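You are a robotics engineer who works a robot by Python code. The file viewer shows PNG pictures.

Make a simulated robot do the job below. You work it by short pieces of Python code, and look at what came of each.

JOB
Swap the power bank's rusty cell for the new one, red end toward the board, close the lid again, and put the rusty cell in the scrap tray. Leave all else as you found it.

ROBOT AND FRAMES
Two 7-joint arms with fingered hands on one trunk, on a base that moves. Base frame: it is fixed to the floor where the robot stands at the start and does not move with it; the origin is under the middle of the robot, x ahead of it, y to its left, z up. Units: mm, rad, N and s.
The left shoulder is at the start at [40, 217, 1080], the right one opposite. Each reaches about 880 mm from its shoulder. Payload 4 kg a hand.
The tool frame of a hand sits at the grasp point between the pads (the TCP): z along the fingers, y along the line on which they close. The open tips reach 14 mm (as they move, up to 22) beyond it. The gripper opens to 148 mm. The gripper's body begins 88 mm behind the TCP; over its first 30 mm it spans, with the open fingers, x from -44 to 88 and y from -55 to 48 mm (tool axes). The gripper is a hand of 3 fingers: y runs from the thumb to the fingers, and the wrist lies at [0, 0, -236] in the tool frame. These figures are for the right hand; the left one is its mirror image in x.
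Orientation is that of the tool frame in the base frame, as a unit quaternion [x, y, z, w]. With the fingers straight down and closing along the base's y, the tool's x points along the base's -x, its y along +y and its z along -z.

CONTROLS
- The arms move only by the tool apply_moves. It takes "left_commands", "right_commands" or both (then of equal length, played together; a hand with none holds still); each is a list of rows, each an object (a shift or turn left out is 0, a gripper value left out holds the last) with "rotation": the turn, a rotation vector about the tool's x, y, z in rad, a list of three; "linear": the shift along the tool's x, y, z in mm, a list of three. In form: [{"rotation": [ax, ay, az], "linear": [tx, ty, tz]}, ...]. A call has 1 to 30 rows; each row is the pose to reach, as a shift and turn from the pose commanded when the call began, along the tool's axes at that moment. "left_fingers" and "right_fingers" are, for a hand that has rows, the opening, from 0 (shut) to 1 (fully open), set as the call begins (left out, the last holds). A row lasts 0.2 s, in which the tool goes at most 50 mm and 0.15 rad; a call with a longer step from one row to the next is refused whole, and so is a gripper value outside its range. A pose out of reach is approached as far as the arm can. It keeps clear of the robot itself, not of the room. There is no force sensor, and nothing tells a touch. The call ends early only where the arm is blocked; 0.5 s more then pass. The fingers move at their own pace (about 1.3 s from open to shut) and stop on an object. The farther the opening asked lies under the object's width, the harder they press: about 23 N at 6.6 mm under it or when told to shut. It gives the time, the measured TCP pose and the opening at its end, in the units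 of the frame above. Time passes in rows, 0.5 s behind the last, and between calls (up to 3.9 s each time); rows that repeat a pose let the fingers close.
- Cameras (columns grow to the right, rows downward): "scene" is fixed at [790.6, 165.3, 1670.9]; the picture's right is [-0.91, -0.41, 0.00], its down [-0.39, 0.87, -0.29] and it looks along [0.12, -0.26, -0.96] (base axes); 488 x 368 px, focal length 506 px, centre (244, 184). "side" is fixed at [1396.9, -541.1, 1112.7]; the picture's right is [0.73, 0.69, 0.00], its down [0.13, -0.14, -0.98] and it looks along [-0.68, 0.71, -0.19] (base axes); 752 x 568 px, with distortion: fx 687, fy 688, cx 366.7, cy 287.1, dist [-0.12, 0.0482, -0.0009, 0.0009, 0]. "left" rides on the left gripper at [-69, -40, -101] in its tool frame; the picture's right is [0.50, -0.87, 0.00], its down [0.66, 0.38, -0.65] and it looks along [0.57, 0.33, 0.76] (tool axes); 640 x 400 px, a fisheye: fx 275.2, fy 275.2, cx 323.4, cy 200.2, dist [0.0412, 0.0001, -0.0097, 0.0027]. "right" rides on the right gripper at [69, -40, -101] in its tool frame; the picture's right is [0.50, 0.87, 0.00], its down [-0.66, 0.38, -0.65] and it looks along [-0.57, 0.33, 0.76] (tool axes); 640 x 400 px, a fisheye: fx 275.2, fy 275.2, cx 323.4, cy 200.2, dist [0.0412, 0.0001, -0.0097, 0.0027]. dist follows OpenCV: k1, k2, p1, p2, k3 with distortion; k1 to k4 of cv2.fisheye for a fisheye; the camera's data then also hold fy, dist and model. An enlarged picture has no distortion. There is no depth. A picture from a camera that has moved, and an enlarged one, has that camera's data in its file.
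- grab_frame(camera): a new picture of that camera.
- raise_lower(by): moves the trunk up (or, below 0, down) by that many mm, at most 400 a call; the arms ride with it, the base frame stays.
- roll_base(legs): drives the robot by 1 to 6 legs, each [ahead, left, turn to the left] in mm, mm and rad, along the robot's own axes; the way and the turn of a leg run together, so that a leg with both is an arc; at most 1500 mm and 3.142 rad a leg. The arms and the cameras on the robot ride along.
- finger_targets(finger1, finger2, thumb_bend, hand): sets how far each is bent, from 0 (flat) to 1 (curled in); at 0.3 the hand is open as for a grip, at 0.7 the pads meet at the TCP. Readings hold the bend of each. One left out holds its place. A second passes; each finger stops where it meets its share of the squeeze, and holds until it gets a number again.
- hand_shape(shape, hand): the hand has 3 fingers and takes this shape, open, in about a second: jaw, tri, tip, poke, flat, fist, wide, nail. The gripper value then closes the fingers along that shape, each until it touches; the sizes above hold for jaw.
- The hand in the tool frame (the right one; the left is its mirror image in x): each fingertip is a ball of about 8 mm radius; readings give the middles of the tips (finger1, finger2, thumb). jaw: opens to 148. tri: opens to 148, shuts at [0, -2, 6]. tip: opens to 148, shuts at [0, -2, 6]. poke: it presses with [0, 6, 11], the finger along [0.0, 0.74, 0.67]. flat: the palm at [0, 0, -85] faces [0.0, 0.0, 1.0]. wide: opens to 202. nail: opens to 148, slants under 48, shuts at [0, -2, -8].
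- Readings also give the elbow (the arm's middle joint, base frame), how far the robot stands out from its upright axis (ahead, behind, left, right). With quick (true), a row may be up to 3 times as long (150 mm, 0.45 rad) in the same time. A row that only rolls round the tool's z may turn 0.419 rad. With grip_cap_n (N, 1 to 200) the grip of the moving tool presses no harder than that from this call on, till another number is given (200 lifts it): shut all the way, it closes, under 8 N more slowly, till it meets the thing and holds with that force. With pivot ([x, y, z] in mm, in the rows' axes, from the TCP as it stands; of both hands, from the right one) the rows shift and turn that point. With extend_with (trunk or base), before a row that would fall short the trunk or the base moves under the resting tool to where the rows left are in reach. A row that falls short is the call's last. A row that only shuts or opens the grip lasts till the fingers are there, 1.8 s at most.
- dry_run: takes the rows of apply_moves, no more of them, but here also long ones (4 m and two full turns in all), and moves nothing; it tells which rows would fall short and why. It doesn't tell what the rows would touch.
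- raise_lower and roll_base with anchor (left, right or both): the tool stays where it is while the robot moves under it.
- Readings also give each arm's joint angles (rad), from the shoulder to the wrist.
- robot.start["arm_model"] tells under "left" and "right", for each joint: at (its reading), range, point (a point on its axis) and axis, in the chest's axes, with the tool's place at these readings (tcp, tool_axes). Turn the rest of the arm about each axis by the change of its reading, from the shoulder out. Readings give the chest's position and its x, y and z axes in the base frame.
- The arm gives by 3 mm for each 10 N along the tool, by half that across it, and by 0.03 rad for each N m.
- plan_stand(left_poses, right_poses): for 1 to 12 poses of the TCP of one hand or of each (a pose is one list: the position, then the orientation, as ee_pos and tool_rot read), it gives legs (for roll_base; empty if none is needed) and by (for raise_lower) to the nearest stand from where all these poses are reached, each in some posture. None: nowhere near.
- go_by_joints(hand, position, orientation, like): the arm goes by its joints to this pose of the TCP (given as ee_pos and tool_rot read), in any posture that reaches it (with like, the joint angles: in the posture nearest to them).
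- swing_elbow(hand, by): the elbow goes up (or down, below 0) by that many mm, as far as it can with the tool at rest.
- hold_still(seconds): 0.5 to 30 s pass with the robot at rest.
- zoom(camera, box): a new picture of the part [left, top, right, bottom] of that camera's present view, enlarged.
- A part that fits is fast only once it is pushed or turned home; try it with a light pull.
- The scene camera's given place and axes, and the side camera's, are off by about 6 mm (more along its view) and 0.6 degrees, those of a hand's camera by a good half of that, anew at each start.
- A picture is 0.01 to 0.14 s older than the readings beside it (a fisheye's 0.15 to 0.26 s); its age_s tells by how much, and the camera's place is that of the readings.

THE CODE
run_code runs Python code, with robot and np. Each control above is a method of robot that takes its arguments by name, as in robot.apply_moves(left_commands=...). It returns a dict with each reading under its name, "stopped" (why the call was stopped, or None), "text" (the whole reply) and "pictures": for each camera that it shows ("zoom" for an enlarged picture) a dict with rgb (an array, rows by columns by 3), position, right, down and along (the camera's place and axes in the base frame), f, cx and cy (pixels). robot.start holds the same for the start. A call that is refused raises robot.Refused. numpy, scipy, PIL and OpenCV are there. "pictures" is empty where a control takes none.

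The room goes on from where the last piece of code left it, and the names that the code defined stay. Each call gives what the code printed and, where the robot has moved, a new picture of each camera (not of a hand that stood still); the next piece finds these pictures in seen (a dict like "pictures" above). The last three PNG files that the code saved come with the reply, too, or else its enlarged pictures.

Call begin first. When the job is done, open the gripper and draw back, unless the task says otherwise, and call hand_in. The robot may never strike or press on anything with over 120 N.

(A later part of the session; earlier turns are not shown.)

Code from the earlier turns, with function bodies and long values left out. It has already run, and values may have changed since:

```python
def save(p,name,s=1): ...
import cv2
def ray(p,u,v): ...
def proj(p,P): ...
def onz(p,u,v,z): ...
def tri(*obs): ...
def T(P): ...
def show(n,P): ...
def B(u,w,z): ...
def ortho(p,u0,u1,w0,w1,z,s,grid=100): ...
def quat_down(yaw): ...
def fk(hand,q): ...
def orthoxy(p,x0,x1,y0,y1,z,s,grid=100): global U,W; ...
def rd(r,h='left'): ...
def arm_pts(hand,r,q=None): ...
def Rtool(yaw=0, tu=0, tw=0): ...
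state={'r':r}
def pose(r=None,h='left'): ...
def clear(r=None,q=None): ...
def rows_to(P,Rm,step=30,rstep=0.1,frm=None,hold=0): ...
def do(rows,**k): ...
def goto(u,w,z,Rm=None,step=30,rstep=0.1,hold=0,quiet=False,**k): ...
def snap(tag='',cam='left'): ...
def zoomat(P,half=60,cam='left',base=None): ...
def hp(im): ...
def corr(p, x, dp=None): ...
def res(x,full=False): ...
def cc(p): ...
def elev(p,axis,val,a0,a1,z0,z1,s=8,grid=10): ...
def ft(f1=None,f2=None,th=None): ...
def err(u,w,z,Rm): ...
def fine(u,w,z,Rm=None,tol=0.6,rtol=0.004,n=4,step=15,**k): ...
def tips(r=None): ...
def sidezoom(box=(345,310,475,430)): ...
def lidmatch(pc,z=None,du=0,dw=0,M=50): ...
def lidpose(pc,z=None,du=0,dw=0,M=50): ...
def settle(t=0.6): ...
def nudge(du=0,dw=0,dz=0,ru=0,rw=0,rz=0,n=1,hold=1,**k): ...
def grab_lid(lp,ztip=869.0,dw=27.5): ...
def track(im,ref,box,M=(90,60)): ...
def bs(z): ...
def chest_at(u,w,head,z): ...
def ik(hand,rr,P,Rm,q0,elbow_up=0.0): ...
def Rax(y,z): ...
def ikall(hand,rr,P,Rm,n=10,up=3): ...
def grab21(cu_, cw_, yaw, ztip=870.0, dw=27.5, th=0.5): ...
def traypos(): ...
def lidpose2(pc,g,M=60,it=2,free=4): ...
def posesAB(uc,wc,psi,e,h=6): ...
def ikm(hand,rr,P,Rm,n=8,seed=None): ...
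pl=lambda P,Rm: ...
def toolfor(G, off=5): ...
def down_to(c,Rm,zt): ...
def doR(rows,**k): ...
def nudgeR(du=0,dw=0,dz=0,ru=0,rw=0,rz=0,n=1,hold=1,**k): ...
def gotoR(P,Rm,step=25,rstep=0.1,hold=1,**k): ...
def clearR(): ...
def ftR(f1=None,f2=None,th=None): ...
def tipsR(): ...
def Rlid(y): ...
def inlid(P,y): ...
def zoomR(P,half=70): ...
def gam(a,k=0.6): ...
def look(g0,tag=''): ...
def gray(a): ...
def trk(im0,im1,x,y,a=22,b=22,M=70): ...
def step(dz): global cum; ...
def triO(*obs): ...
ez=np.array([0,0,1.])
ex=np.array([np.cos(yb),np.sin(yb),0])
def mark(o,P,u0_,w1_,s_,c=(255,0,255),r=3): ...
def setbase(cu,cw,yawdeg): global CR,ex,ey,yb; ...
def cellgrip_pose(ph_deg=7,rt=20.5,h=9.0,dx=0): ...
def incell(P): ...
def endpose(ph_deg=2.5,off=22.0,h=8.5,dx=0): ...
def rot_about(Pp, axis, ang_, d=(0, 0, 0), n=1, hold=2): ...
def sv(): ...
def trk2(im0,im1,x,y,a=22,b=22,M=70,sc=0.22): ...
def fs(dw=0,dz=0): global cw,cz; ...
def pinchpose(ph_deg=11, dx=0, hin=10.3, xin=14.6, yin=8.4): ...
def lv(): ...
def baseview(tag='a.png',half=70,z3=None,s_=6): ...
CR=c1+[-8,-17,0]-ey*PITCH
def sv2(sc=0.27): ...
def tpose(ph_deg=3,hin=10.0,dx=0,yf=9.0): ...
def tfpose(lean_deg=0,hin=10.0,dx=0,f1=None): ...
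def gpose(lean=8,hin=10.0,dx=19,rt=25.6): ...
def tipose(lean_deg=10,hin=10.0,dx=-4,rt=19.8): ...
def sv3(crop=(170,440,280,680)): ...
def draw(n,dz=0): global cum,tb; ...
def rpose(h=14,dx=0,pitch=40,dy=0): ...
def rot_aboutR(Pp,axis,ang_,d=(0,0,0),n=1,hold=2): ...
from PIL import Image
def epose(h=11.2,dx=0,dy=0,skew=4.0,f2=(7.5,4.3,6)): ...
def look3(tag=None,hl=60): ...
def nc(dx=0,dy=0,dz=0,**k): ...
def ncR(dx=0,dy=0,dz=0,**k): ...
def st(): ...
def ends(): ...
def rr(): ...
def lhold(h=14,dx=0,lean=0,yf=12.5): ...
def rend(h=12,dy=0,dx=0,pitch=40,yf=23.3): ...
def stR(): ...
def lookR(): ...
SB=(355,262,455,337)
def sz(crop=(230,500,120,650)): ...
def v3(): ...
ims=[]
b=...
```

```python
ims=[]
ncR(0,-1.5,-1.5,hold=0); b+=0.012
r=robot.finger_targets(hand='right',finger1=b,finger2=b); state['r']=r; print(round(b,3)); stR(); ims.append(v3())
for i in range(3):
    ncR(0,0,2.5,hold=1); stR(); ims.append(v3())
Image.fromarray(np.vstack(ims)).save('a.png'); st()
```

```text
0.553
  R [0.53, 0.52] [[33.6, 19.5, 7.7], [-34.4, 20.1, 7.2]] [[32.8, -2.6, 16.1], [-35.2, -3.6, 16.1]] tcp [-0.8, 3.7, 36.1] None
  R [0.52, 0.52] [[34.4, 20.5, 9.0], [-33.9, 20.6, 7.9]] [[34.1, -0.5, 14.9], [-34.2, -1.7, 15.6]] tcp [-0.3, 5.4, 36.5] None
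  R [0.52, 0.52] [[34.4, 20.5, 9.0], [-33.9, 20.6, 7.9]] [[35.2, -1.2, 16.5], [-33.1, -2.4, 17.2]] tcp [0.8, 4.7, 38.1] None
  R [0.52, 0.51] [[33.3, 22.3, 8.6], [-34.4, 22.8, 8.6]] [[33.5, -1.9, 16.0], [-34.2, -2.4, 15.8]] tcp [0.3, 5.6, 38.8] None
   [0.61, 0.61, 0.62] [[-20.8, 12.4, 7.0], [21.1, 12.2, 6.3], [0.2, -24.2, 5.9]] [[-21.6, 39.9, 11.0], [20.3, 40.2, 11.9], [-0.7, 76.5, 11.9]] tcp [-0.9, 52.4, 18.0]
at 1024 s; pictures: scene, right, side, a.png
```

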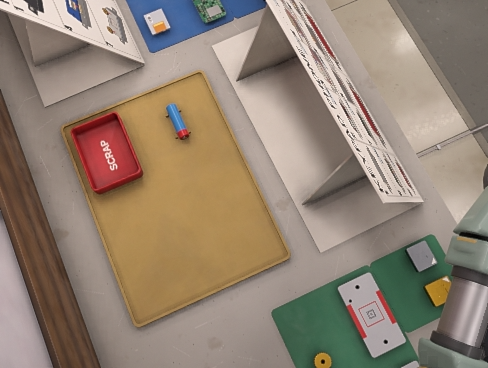

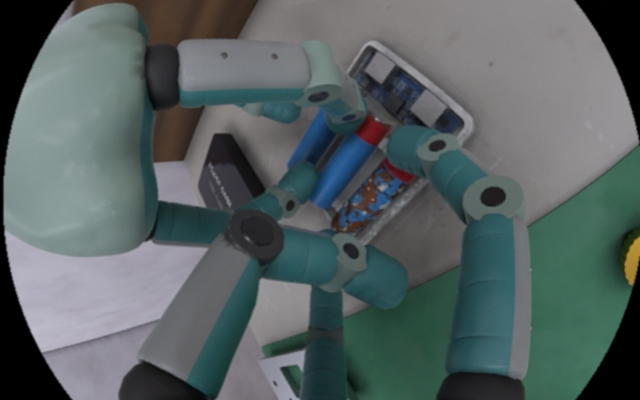

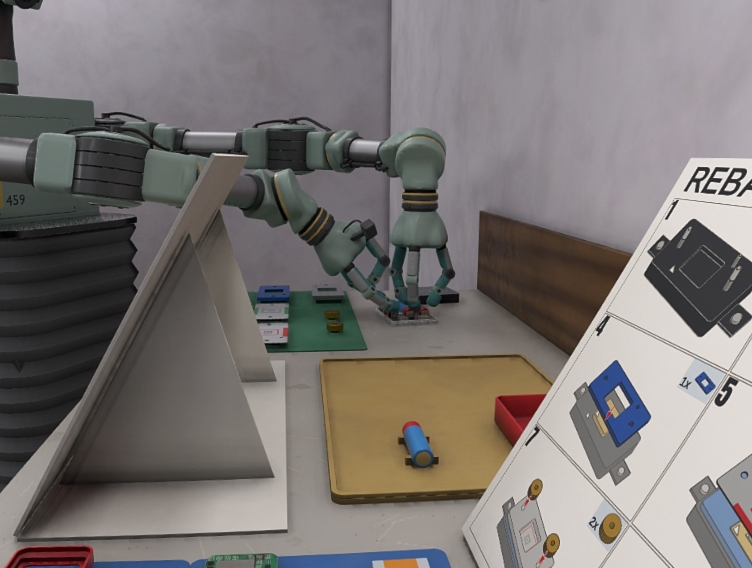

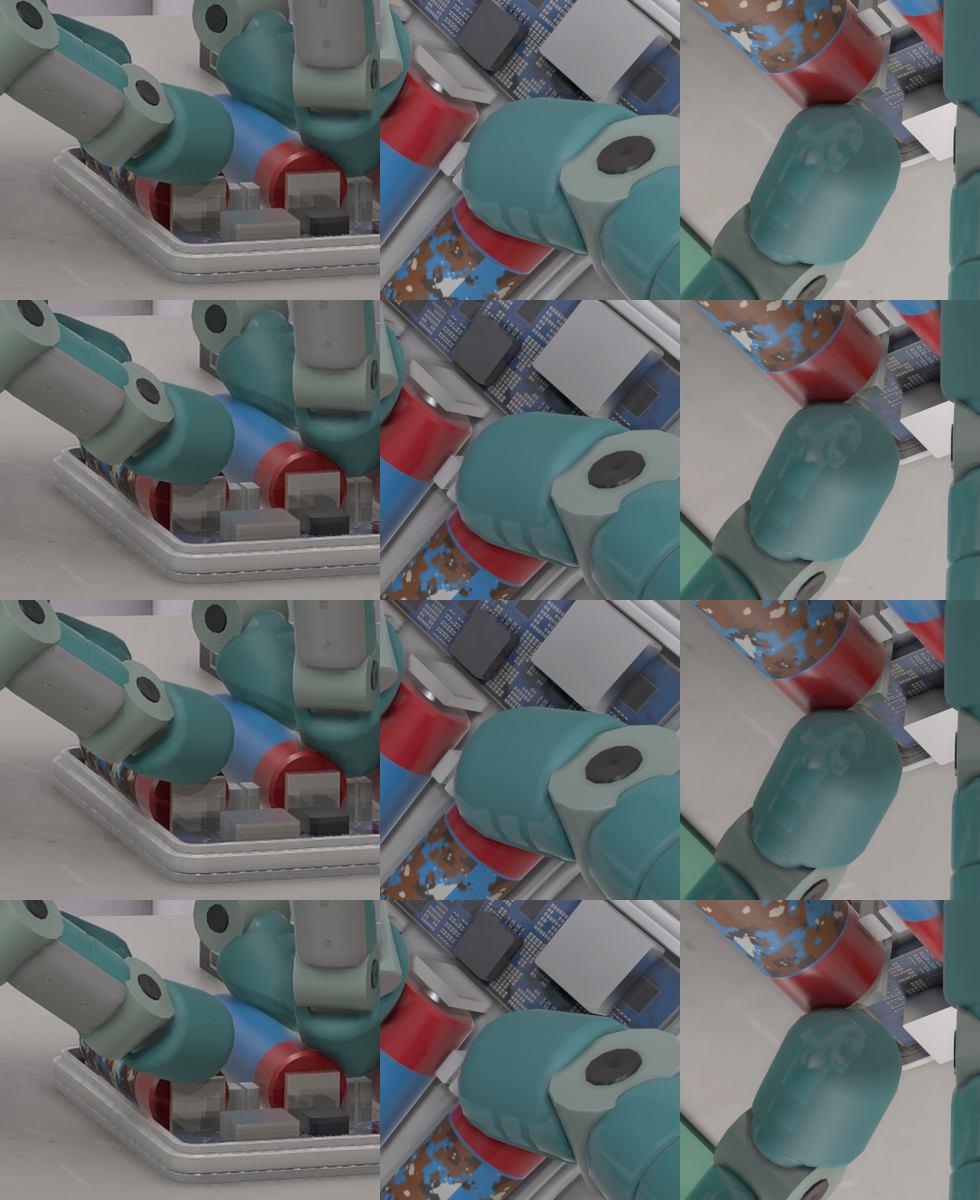

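```python
ims=[]; zc=37.1
for i in range(3):
    ncR(0,0.3,2.0,hold=1); zc+=2; print('cmd z',zc); stR(); ims.append(v3())
Image.fromarray(np.vstack(ims)).save('a.png'); st()
```

```text
cmd z 39.1
  R [0.52, 0.51] [[33.3, 22.3, 8.6], [-33.6, 24.7, 8.4]] [[33.4, -1.7, 16.5], [-33.5, -3.6, 15.0]] tcp [0.1, 5.7, 39.3] None
cmd z 41.1
  R [0.51, 0.51] [[33.7, 23.6, 8.9], [-34.1, 25.6, 8.9]] [[34.2, -1.9, 16.3], [-33.6, -3.4, 15.0]] tcp [0.6, 6.1, 40.3] None
cmd z 43.1
  R [0.51, 0.51] [[34.1, 23.7, 8.5], [-34.1, 25.6, 8.9]] [[34.0, -0.9, 17.7], [-34.2, -2.0, 16.2]] tcp [-0.1, 7.5, 41.5] None
   [0.61, 0.61, 0.62] [[-21.2, 11.5, 6.1], [21.4, 12.3, 6.3], [0.2, -24.2, 5.9]] [[-21.7, 40.6, 11.7], [20.9, 39.9, 11.7], [-0.4, 76.4, 11.7]] tcp [-0.6, 52.2, 17.8]
at 1026 s; pictures: scene, side, a.png
```

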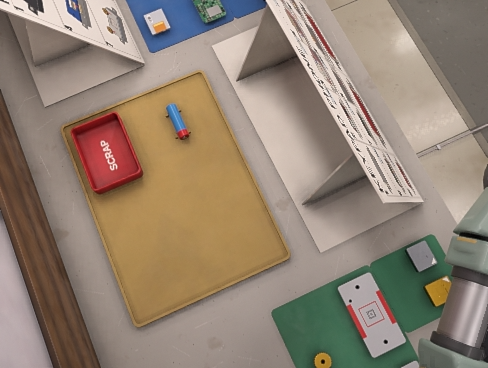

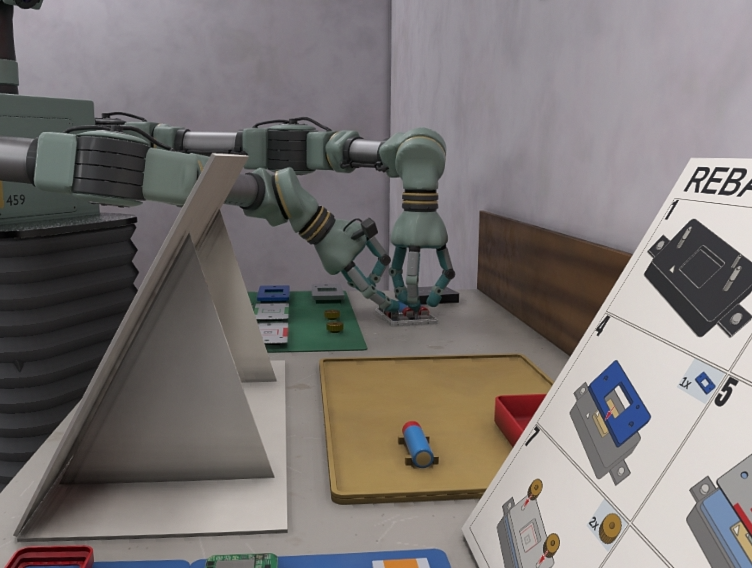

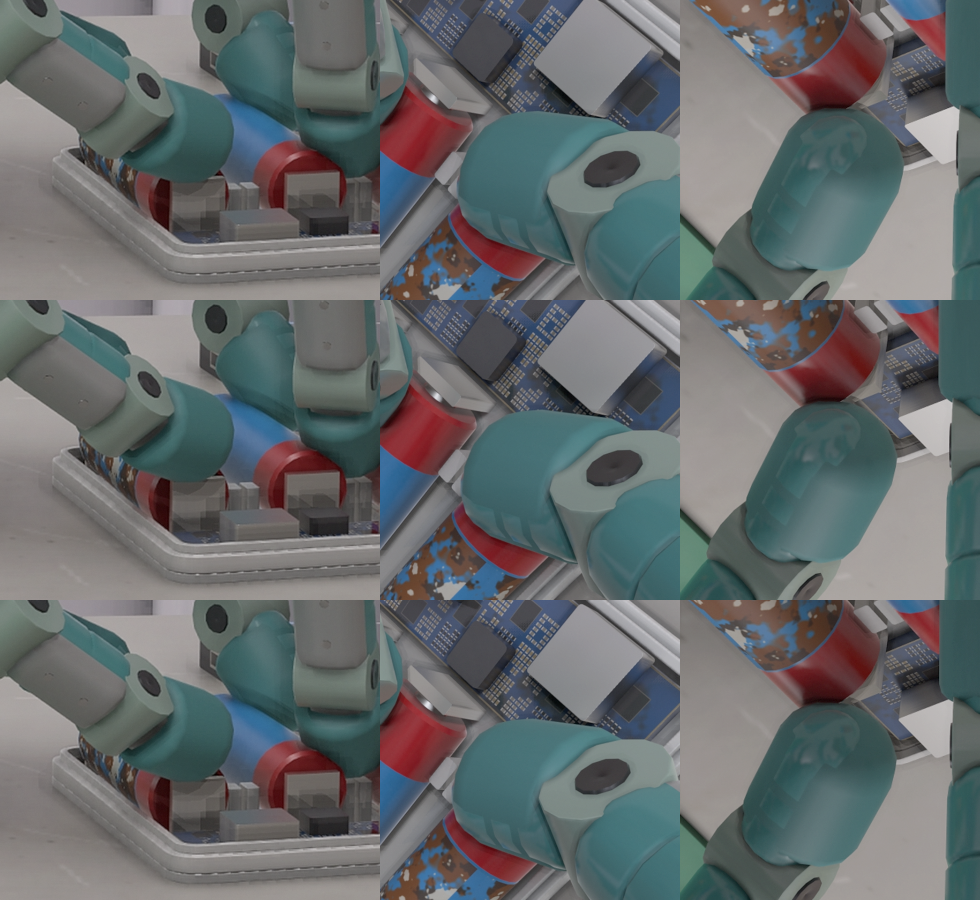

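```python
ims=[]
for i in range(3):
    ncR(0,0.3,2.0,hold=1); zc+=2; print('cmd z',zc); stR(); ims.append(v3())
    tp=incell(tipsR())[:2]
    if tp[:,2].max()>20.5 or abs(tp[0,0]-tp[1,0])<63: break
Image.fromarray(np.vstack(ims)).save('a.png'); st()
```

```text
cmd z 45.1
  R [0.51, 0.51] [[34.6, 24.6, 9.8], [-34.2, 27.5, 9.4]] [[34.3, -1.1, 18.5], [-34.5, -3.4, 16.7]] tcp [-0.3, 6.9, 43.8] None
cmd z 47.1
  R [0.5, 0.5] [[34.1, 27.9, 10.0], [-32.8, 28.0, 9.2]] [[34.2, -2.8, 16.7], [-32.7, -3.6, 17.3]] tcp [0.1, 7.1, 44.7] None
cmd z 49.1
  R [0.5, 0.5] [[34.1, 27.9, 8.9], [-34.2, 29.1, 9.2]] [[33.7, -2.8, 19.4], [-34.6, -3.7, 18.5]] tcp [-0.3, 7.9, 46.7] None
   [0.61, 0.61, 0.62] [[-21.2, 11.5, 6.1], [21.2, 12.2, 5.7], [0.2, -24.2, 5.9]] [[-21.3, 40.5, 11.6], [21.1, 39.9, 12.3], [0.0, 76.3, 11.7]] tcp [-0.2, 52.1, 17.8]
at 1029 s; pictures: scene, right, side, a.png
```

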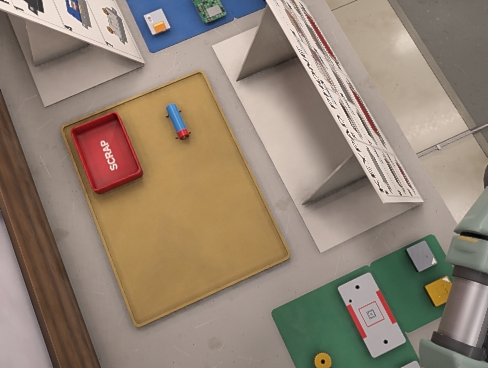

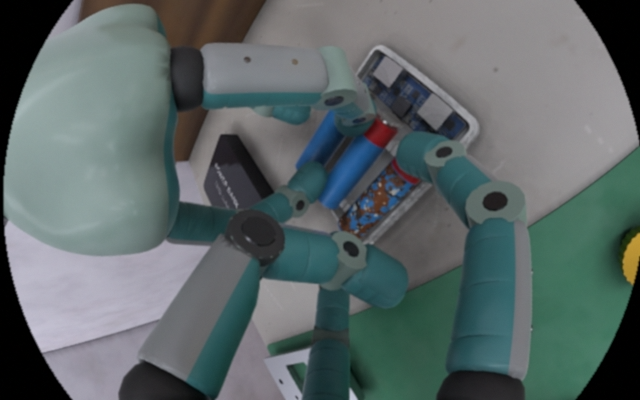

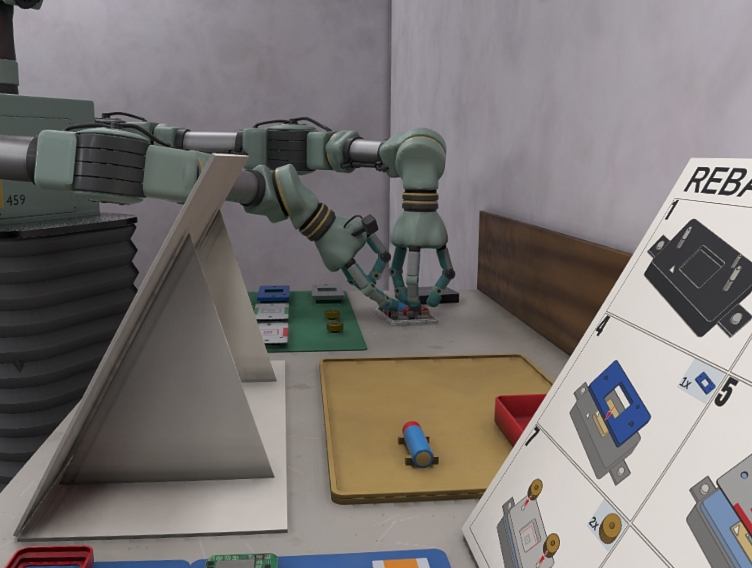

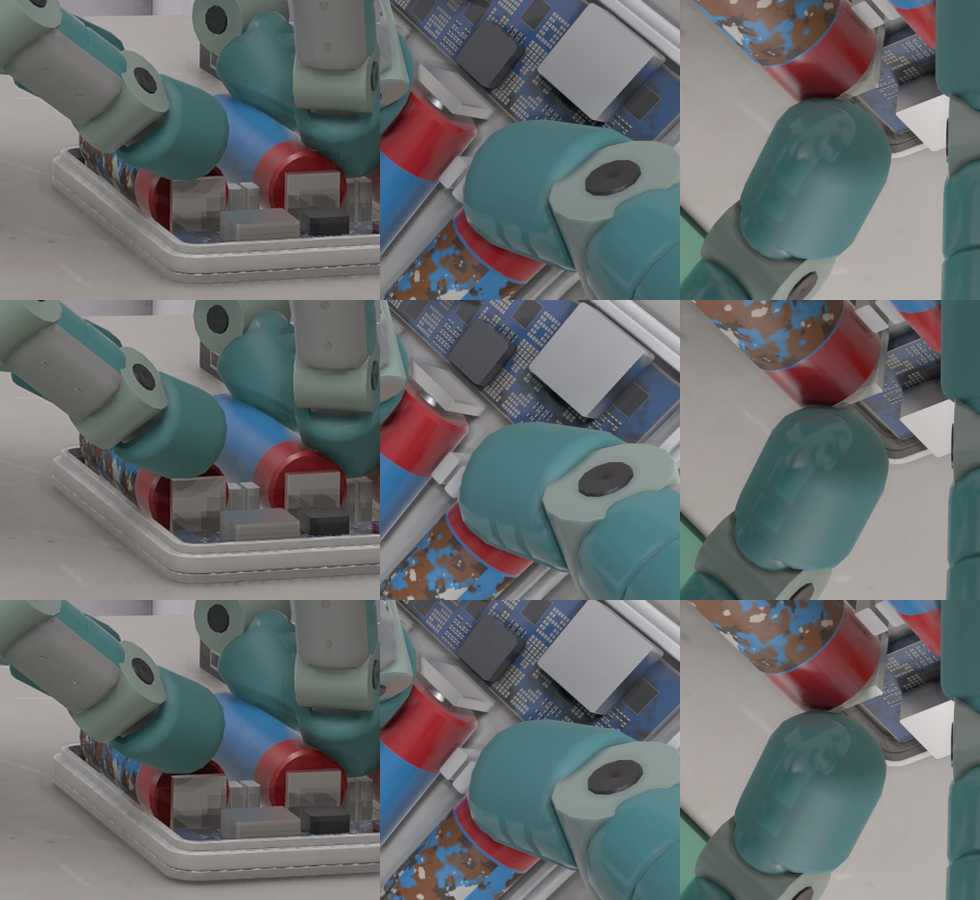

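```python
ims=[]
ncR(0,1.5,0,hold=0); nc(0,0,-3,hold=1); st(); stR(); ims.append(v3())
for i in range(2):
    ncR(0,0.8,1.8,hold=1); zc+=1.8; print('cmd z',zc); stR(); ims.append(v3())
    tp=incell(tipsR())[:2]
    if tp[:,2].max()>22 or abs(tp[0,0]-tp[1,0])<63: break
Image.fromarray(np.vstack(ims)).save('a.png'); st()
```

```text
[0.62, 0.61, 0.62] [[-21.4, 11.8, 5.9], [21.2, 12.2, 5.7], [0.2, -24.2, 5.9]] [[-21.8, 40.6, 11.2], [20.8, 40.4, 11.7], [-0.4, 76.7, 11.2]] tcp [-0.5, 52.5, 17.2]
  R [0.58, 0.57] [[20.1, 23.8, 6.1], [-20.4, 24.9, 7.1]] [[19.8, -2.7, 26.1], [-20.7, -2.7, 24.7]] tcp [-0.2, 7.7, 48.4] None
cmd z 50.9
  R [0.58, 0.57] [[20.1, 23.8, 6.1], [-20.4, 24.9, 7.1]] [[19.0, -1.8, 26.9], [-21.5, -1.8, 25.5]] tcp [-1.0, 8.6, 49.2] None
   [0.62, 0.61, 0.62] [[-21.4, 11.8, 5.9], [21.2, 12.2, 5.7], [0.2, -24.2, 5.9]] [[-22.0, 40.7, 11.2], [20.6, 40.4, 11.7], [-0.5, 76.8, 11.1]] tcp [-0.7, 52.6, 17.2]
at 1031 s; pictures: scene, right, side, a.png
```

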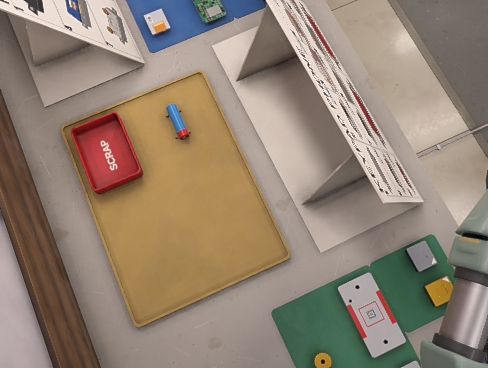

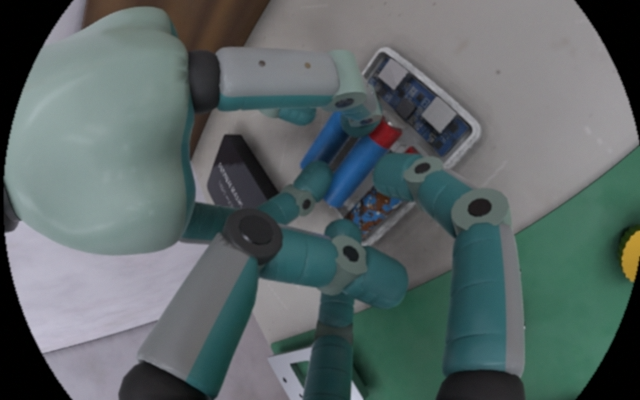

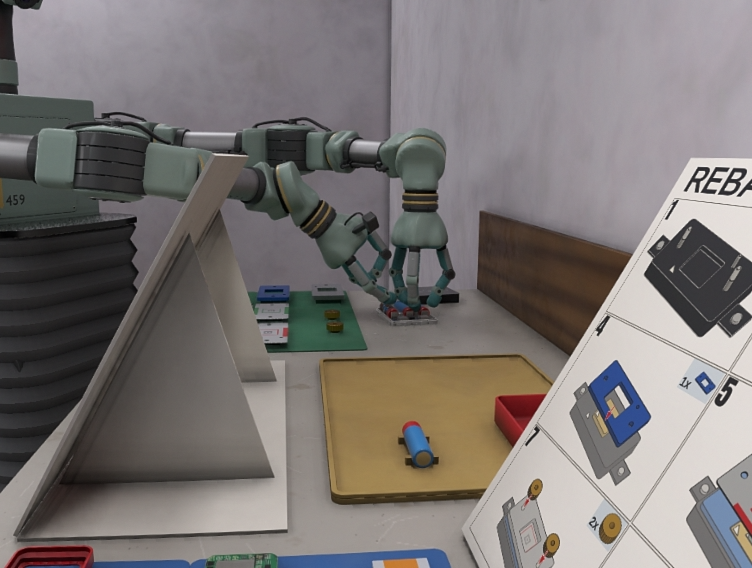

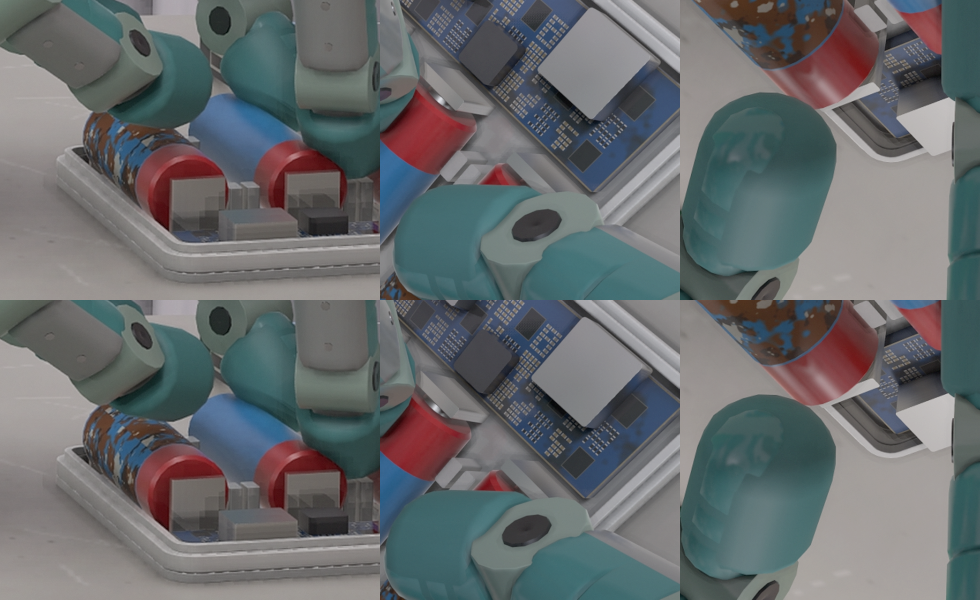

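```python
ftR(0.47,0.47,None); settle(0.5); stR()
cur=incell(T(pose(h='right')[0]))[0]; d=np.array([0,9.8,38.5])-cur
ncR(*d,n=2,hold=2); stR()
ftR(0.505,0.505,None); stR(); ims=[v3()]
cur=incell(T(pose(h='right')[0]))[0]; d=np.array([0,9.3,34.5])-cur; print(d)
ncR(*d,n=2,hold=2); stR(); ims.append(v3())
Image.fromarray(np.vstack(ims)).save('a.png'); st()
```

```text
R [0.47, 0.47, 1.0] [[44.2, 24.7, 5.9], [-43.0, 25.2, 6.2], [-0.2, 27.9, -37.6]] None
  R [0.47, 0.47] [[44.2, 24.7, 5.9], [-43.0, 25.2, 6.2]] [[43.5, -2.2, 26.8], [-43.7, -2.5, 26.4]] tcp [-0.6, 8.9, 49.7] None
  R [0.47, 0.47] [[44.2, 24.7, 5.9], [-43.0, 25.2, 6.2]] [[43.7, -1.0, 16.1], [-43.5, -1.3, 15.7]] tcp [-0.5, 10.0, 39.0] None
R [0.5, 0.5, 1.0] [[38.9, 22.1, 5.7], [-39.1, 23.4, 6.0], [0.2, 27.7, -37.6]] None
  R [0.5, 0.5] [[38.9, 22.1, 5.7], [-39.1, 23.4, 6.0]] [[38.7, 0.4, 18.3], [-39.3, -0.3, 17.3]] tcp [-0.2, 10.0, 39.1] None
[ 0.2 -0.7 -4.6]
  R [0.5, 0.5] [[38.9, 22.1, 5.7], [-39.6, 21.8, 5.9]] [[38.8, -1.4, 13.5], [-39.7, -1.3, 13.9]] tcp [-0.1, 8.2, 34.3] None
   [0.61, 0.61, 0.62] [[-21.3, 11.8, 5.7], [21.2, 12.2, 5.7], [0.2, -24.2, 5.9]] [[-21.8, 39.9, 11.1], [20.7, 39.4, 11.4], [-0.3, 75.8, 10.9]] tcp [-0.6, 51.6, 16.9]
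at 1037 s; pictures: scene, right, side, a.png
```

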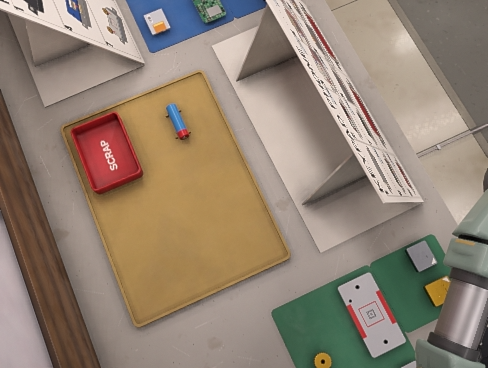

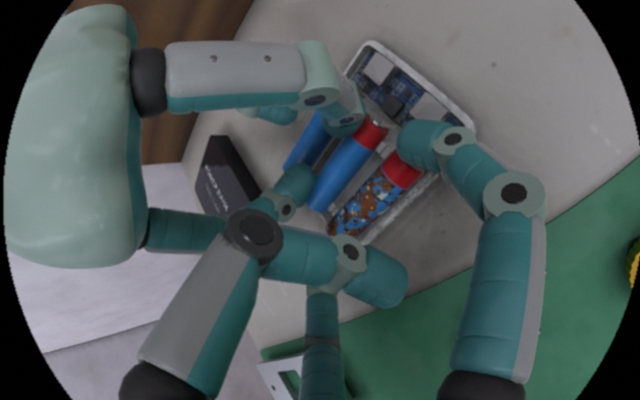

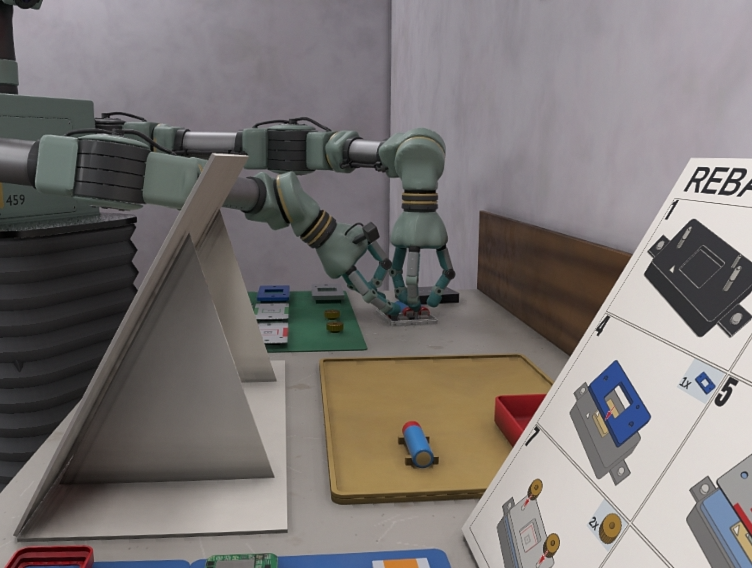

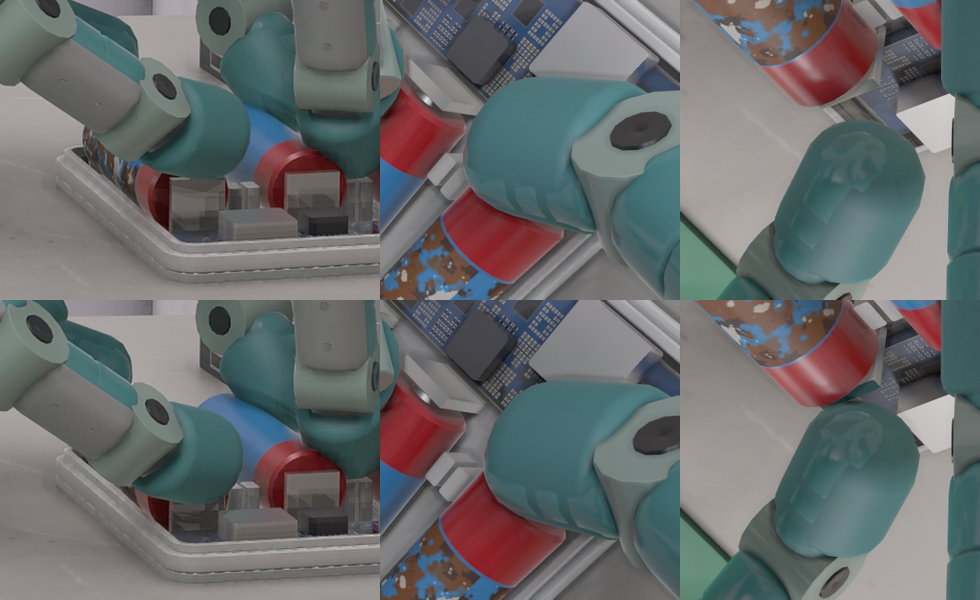

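```python
ncR(0,1.0,-1.5,hold=1); stR(); ims=[v3()]
r=robot.finger_targets(hand='right',finger1=0.6,finger2=0.6); state['r']=r; stR(); ims.append(v3())
settle(0.5); stR(); ims.append(v3())
Image.fromarray(np.vstack(ims)).save('a.png'); st()
```

```text
R [0.5, 0.51] [[38.9, 22.1, 5.7], [-38.8, 21.2, 4.0]] [[38.9, 0.1, 10.6], [-38.8, -0.9, 12.7]] tcp [0.1, 9.7, 31.4] None
  R [0.6, 0.54] [[22.5, 12.4, 6.1], [-33.0, 16.6, 8.5]] [[20.8, 4.9, 19.3], [-34.8, 3.8, 15.0]] tcp [-1.6, 8.0, 32.9] None
  R [0.6, 0.54] [[22.5, 12.4, 6.1], [-33.0, 16.6, 8.5]] [[20.8, 4.9, 19.3], [-34.8, 3.8, 15.0]] tcp [-1.6, 8.0, 32.9] None
   [0.62, 0.61, 0.62] [[-19.8, 12.0, 5.3], [21.2, 12.2, 5.7], [0.2, -24.2, 5.9]] [[-20.7, 39.6, 11.5], [20.3, 39.3, 11.5], [-0.7, 75.7, 11.1]] tcp [-1.0, 51.5, 17.0]
at 1040 s; pictures: scene, right, side, a.png
```

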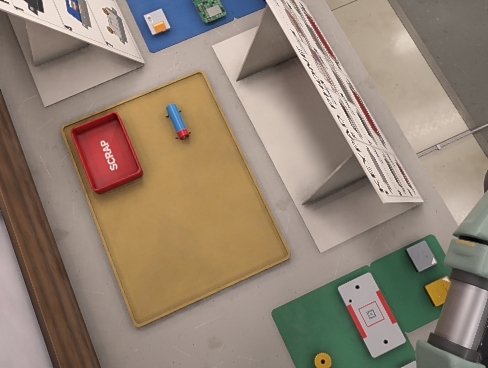

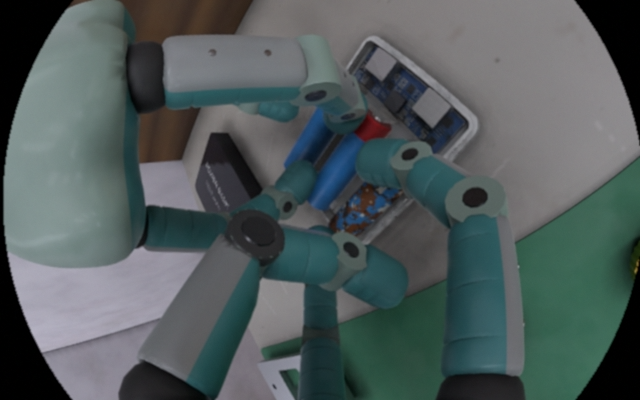

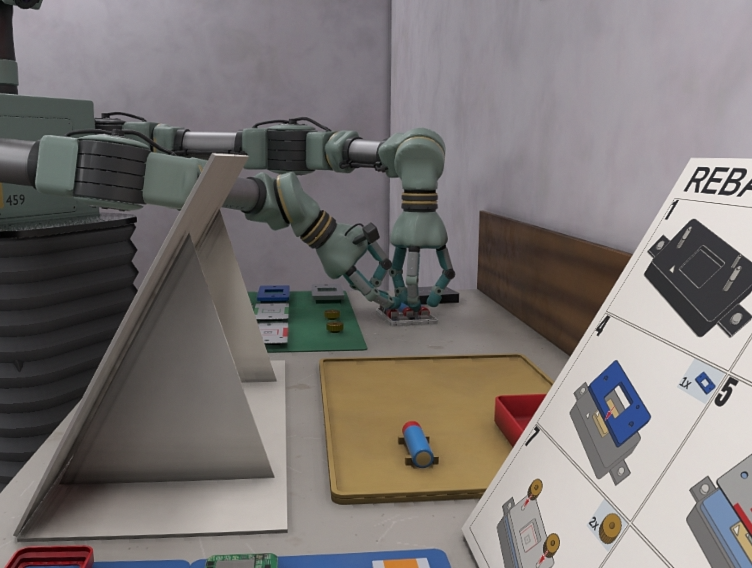

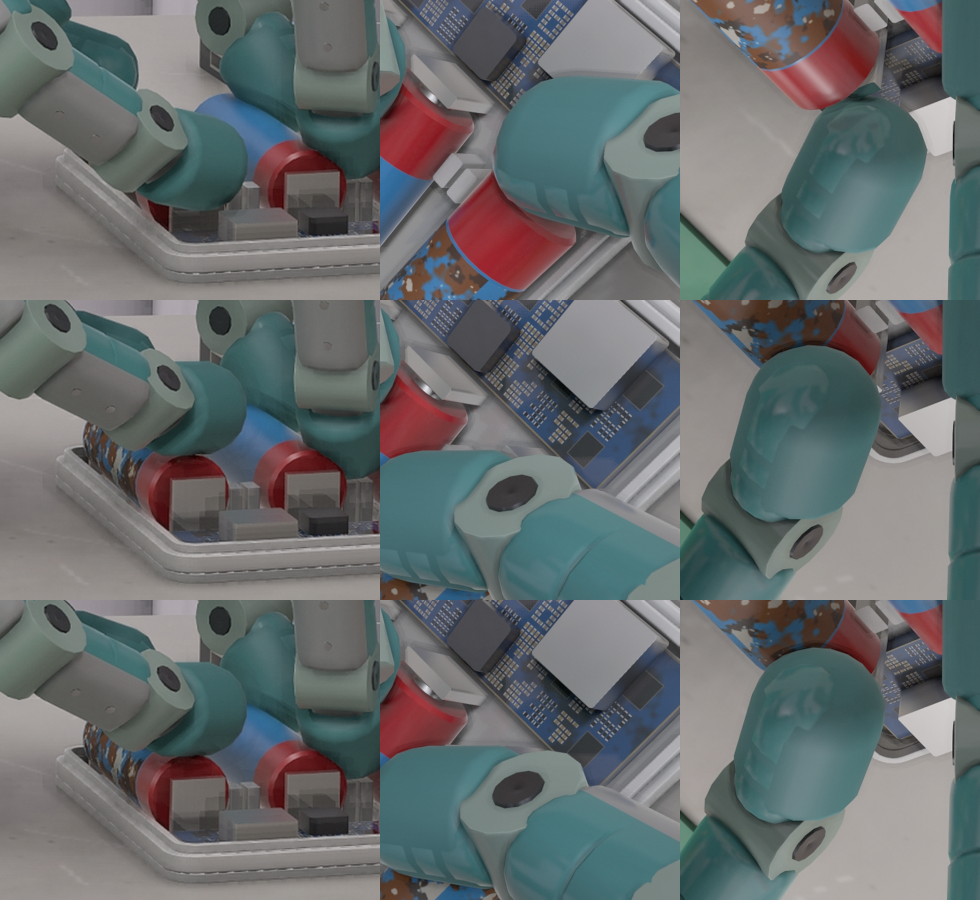

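```python
def toR(p,n=2,hold=2):
    cur=incell(T(pose(h='right')[0]))[0]; d=np.array(p,float)-cur; return ncR(*d,n=n,hold=hold)
ncR(0,0,8,n=1,hold=1)
ftR(0.47,0.47,None); settle(0.5); stR()
toR([0.3,10.8,37.5]); stR()
ftR(0.505,0.505,None); stR(); ims=[]
b=0.505
for i in range(4):
    ncR(0,-1.0,-2.3,hold=0)
    b+=0.012
    r=robot.finger_targets(hand='right',finger1=b,finger2=b); state['r']=r; print(round(b,3)); stR(); ims.append(v3())
Image.fromarray(np.vstack(ims)).save('a.png'); st()
```

```text
R [0.47, 0.47, 1.0] [[42.8, 24.2, 6.2], [-44.2, 24.3, 6.4], [0.2, 28.1, -38.2]] None
  R [0.47, 0.47] [[42.8, 24.2, 6.2], [-44.2, 24.3, 6.4]] [[43.0, -1.1, 18.2], [-44.0, -1.2, 18.2]] tcp [0.2, 9.4, 40.9] None
  R [0.47, 0.47] [[42.8, 24.2, 6.2], [-44.2, 24.3, 6.4]] [[43.6, 0.0, 13.2], [-43.4, -0.0, 13.4]] tcp [0.9, 10.6, 36.0] None
R [0.5, 0.5, 1.0] [[38.8, 22.8, 5.9], [-39.1, 23.3, 6.2], [0.2, 28.1, -38.2]] None
  R [0.5, 0.5] [[38.8, 22.8, 5.9], [-39.1, 23.3, 6.2]] [[39.8, 0.9, 15.1], [-38.1, 0.6, 14.7]] tcp [1.0, 10.8, 36.5] None
0.517
  R [0.51, 0.52] [[38.1, 21.8, 6.6], [-36.1, 21.5, 4.8]] [[37.5, 1.1, 11.9], [-36.7, -0.2, 13.7]] tcp [-0.5, 9.8, 33.1] None
0.529
  R [0.5, 0.5] [[39.0, 23.8, 4.0], [-39.5, 23.6, 3.8]] [[39.0, -3.2, 11.8], [-39.5, -3.4, 12.6]] tcp [0.1, 8.8, 32.9] None
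0.541
  R [0.52, 0.51] [[36.8, 21.0, 6.0], [-37.8, 20.9, 5.2]] [[37.4, -0.7, 11.5], [-37.2, -1.5, 12.5]] tcp [0.7, 7.9, 31.7] None
0.553
  R [0.53, 0.51] [[34.6, 17.5, 6.3], [-39.4, 17.3, 6.8]] [[36.6, -0.5, 13.0], [-37.4, -0.4, 13.0]] tcp [2.0, 5.7, 30.6] None
   [0.61, 0.61, 0.62] [[-21.4, 11.4, 6.6], [21.4, 11.9, 5.9], [0.2, -24.2, 5.9]] [[-20.7, 41.8, 11.9], [22.1, 41.2, 12.8], [0.9, 77.3, 12.7]] tcp [0.6, 53.1, 18.6]
at 1053 s; pictures: scene, right, side, a.png
```

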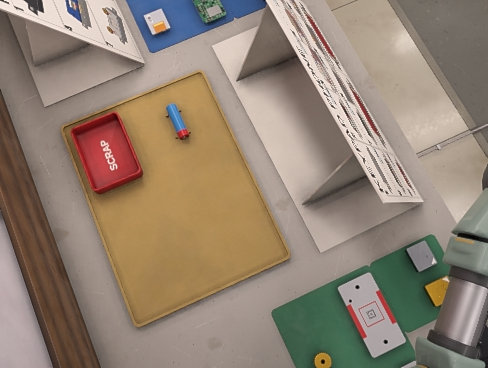

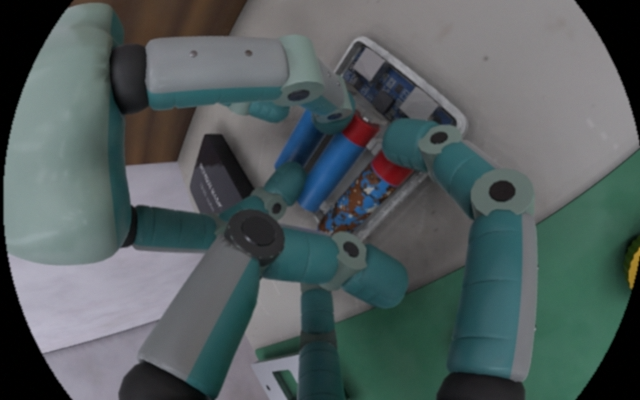

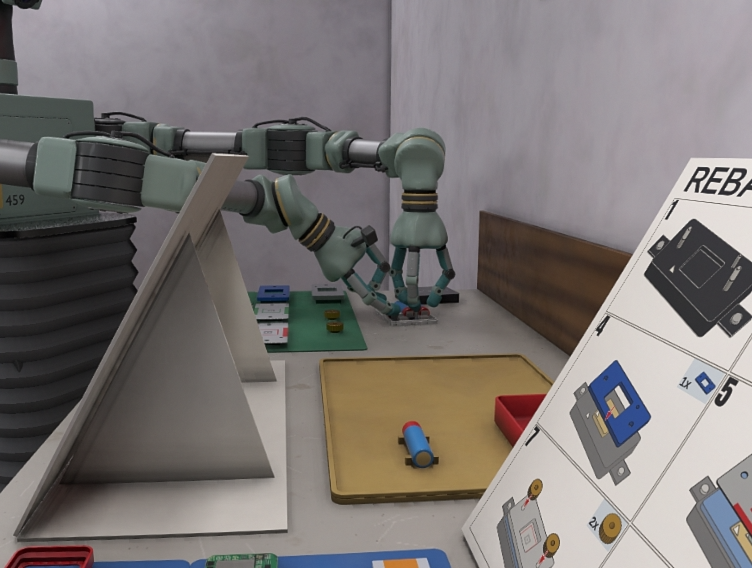

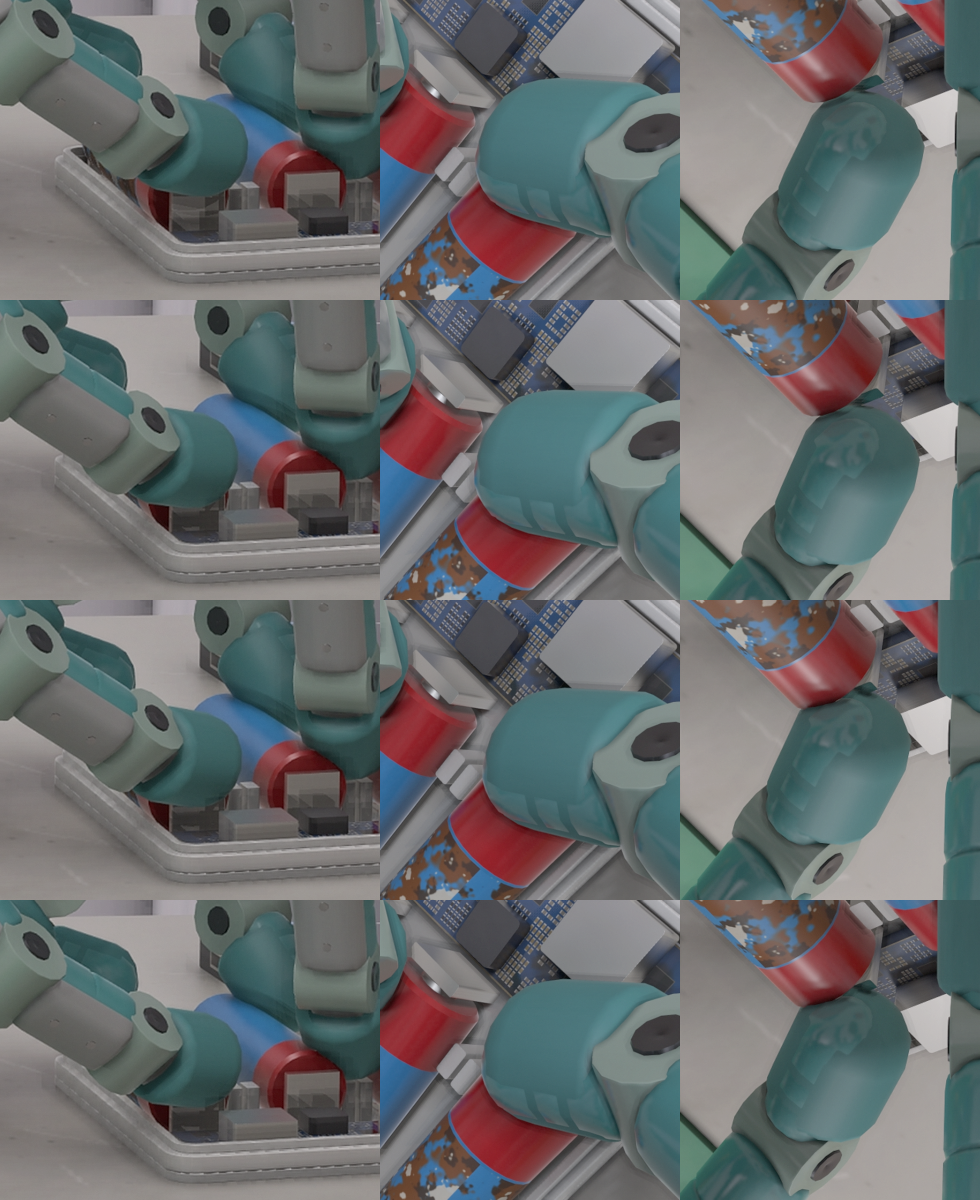

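```python
ims=[]
settle(0.5); stR(); ims.append(v3())
b+=0.014
r=robot.finger_targets(hand='right',finger1=b,finger2=b); state['r']=r; print(round(b,3)); stR(); ims.append(v3())
settle(0.5); stR(); ims.append(v3())
Image.fromarray(np.vstack(ims)).save('a.png'); st()
```

```text
R [0.53, 0.51] [[34.6, 17.5, 6.3], [-39.4, 17.3, 6.8]] [[36.6, -0.3, 13.2], [-37.4, -0.3, 13.1]] tcp [2.0, 5.8, 30.7] None
0.567
  R [0.53, 0.51] [[35.8, 18.8, 7.3], [-39.4, 17.3, 6.8]] [[37.4, -0.3, 11.9], [-37.8, -0.2, 13.3]] tcp [1.5, 5.9, 31.0] None
  R [0.53, 0.51] [[35.8, 18.8, 7.3], [-38.5, 18.3, 7.1]] [[37.4, -0.3, 11.8], [-36.9, -0.4, 12.4]] tcp [1.6, 5.9, 31.0] None
   [0.61, 0.61, 0.62] [[-21.4, 11.4, 6.6], [21.4, 11.9, 5.9], [0.2, -24.2, 5.9]] [[-21.3, 41.8, 11.9], [21.5, 41.2, 12.8], [0.4, 77.3, 12.7]] tcp [0.1, 53.2, 18.6]
at 1055 s; pictures: scene, side, a.png
```

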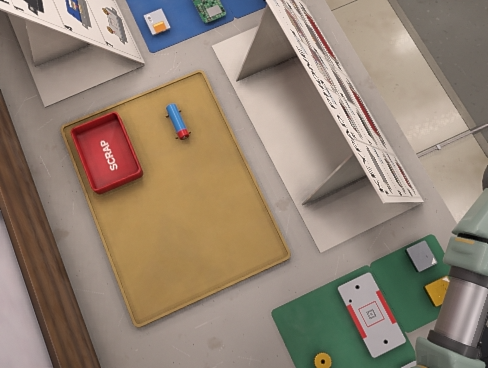

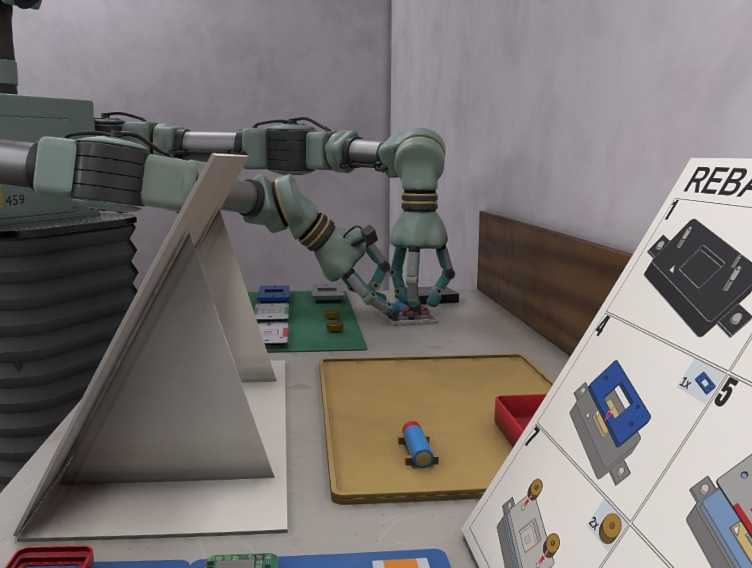

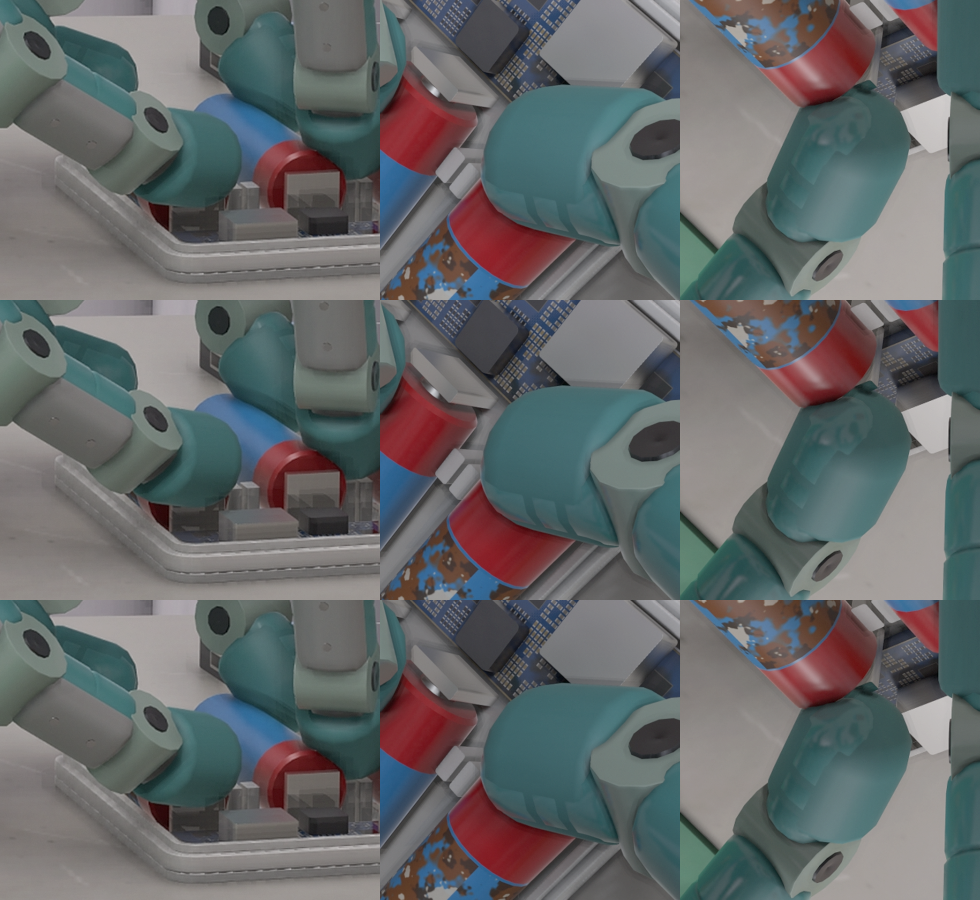

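```python
ims=[]
ncR(0,0.8,5,n=2,hold=0); stR(); ims.append(v3())
ncR(0,1.0,4,n=2,hold=0); stR(); ims.append(v3())
Image.fromarray(np.vstack(ims)).save('a.png'); st()
```

```text
R [0.52, 0.5] [[35.0, 21.3, 7.5], [-39.3, 20.7, 7.1]] [[36.6, -0.4, 11.1], [-37.7, -0.7, 12.0]] tcp [1.6, 7.2, 32.4] None
  R [0.53, 0.52] [[32.4, 21.4, 6.8], [-35.8, 20.3, 7.3]] [[34.1, -0.3, 14.6], [-34.1, 0.5, 15.3]] tcp [1.7, 8.0, 35.5] None
   [0.61, 0.61, 0.62] [[-21.4, 11.4, 6.6], [21.4, 11.9, 5.9], [0.2, -24.2, 5.9]] [[-22.1, 41.9, 12.3], [20.6, 41.3, 13.3], [-0.5, 77.5, 13.0]] tcp [-0.8, 53.3, 19.0]
at 1057 s; pictures: scene, right, side, a.png
```

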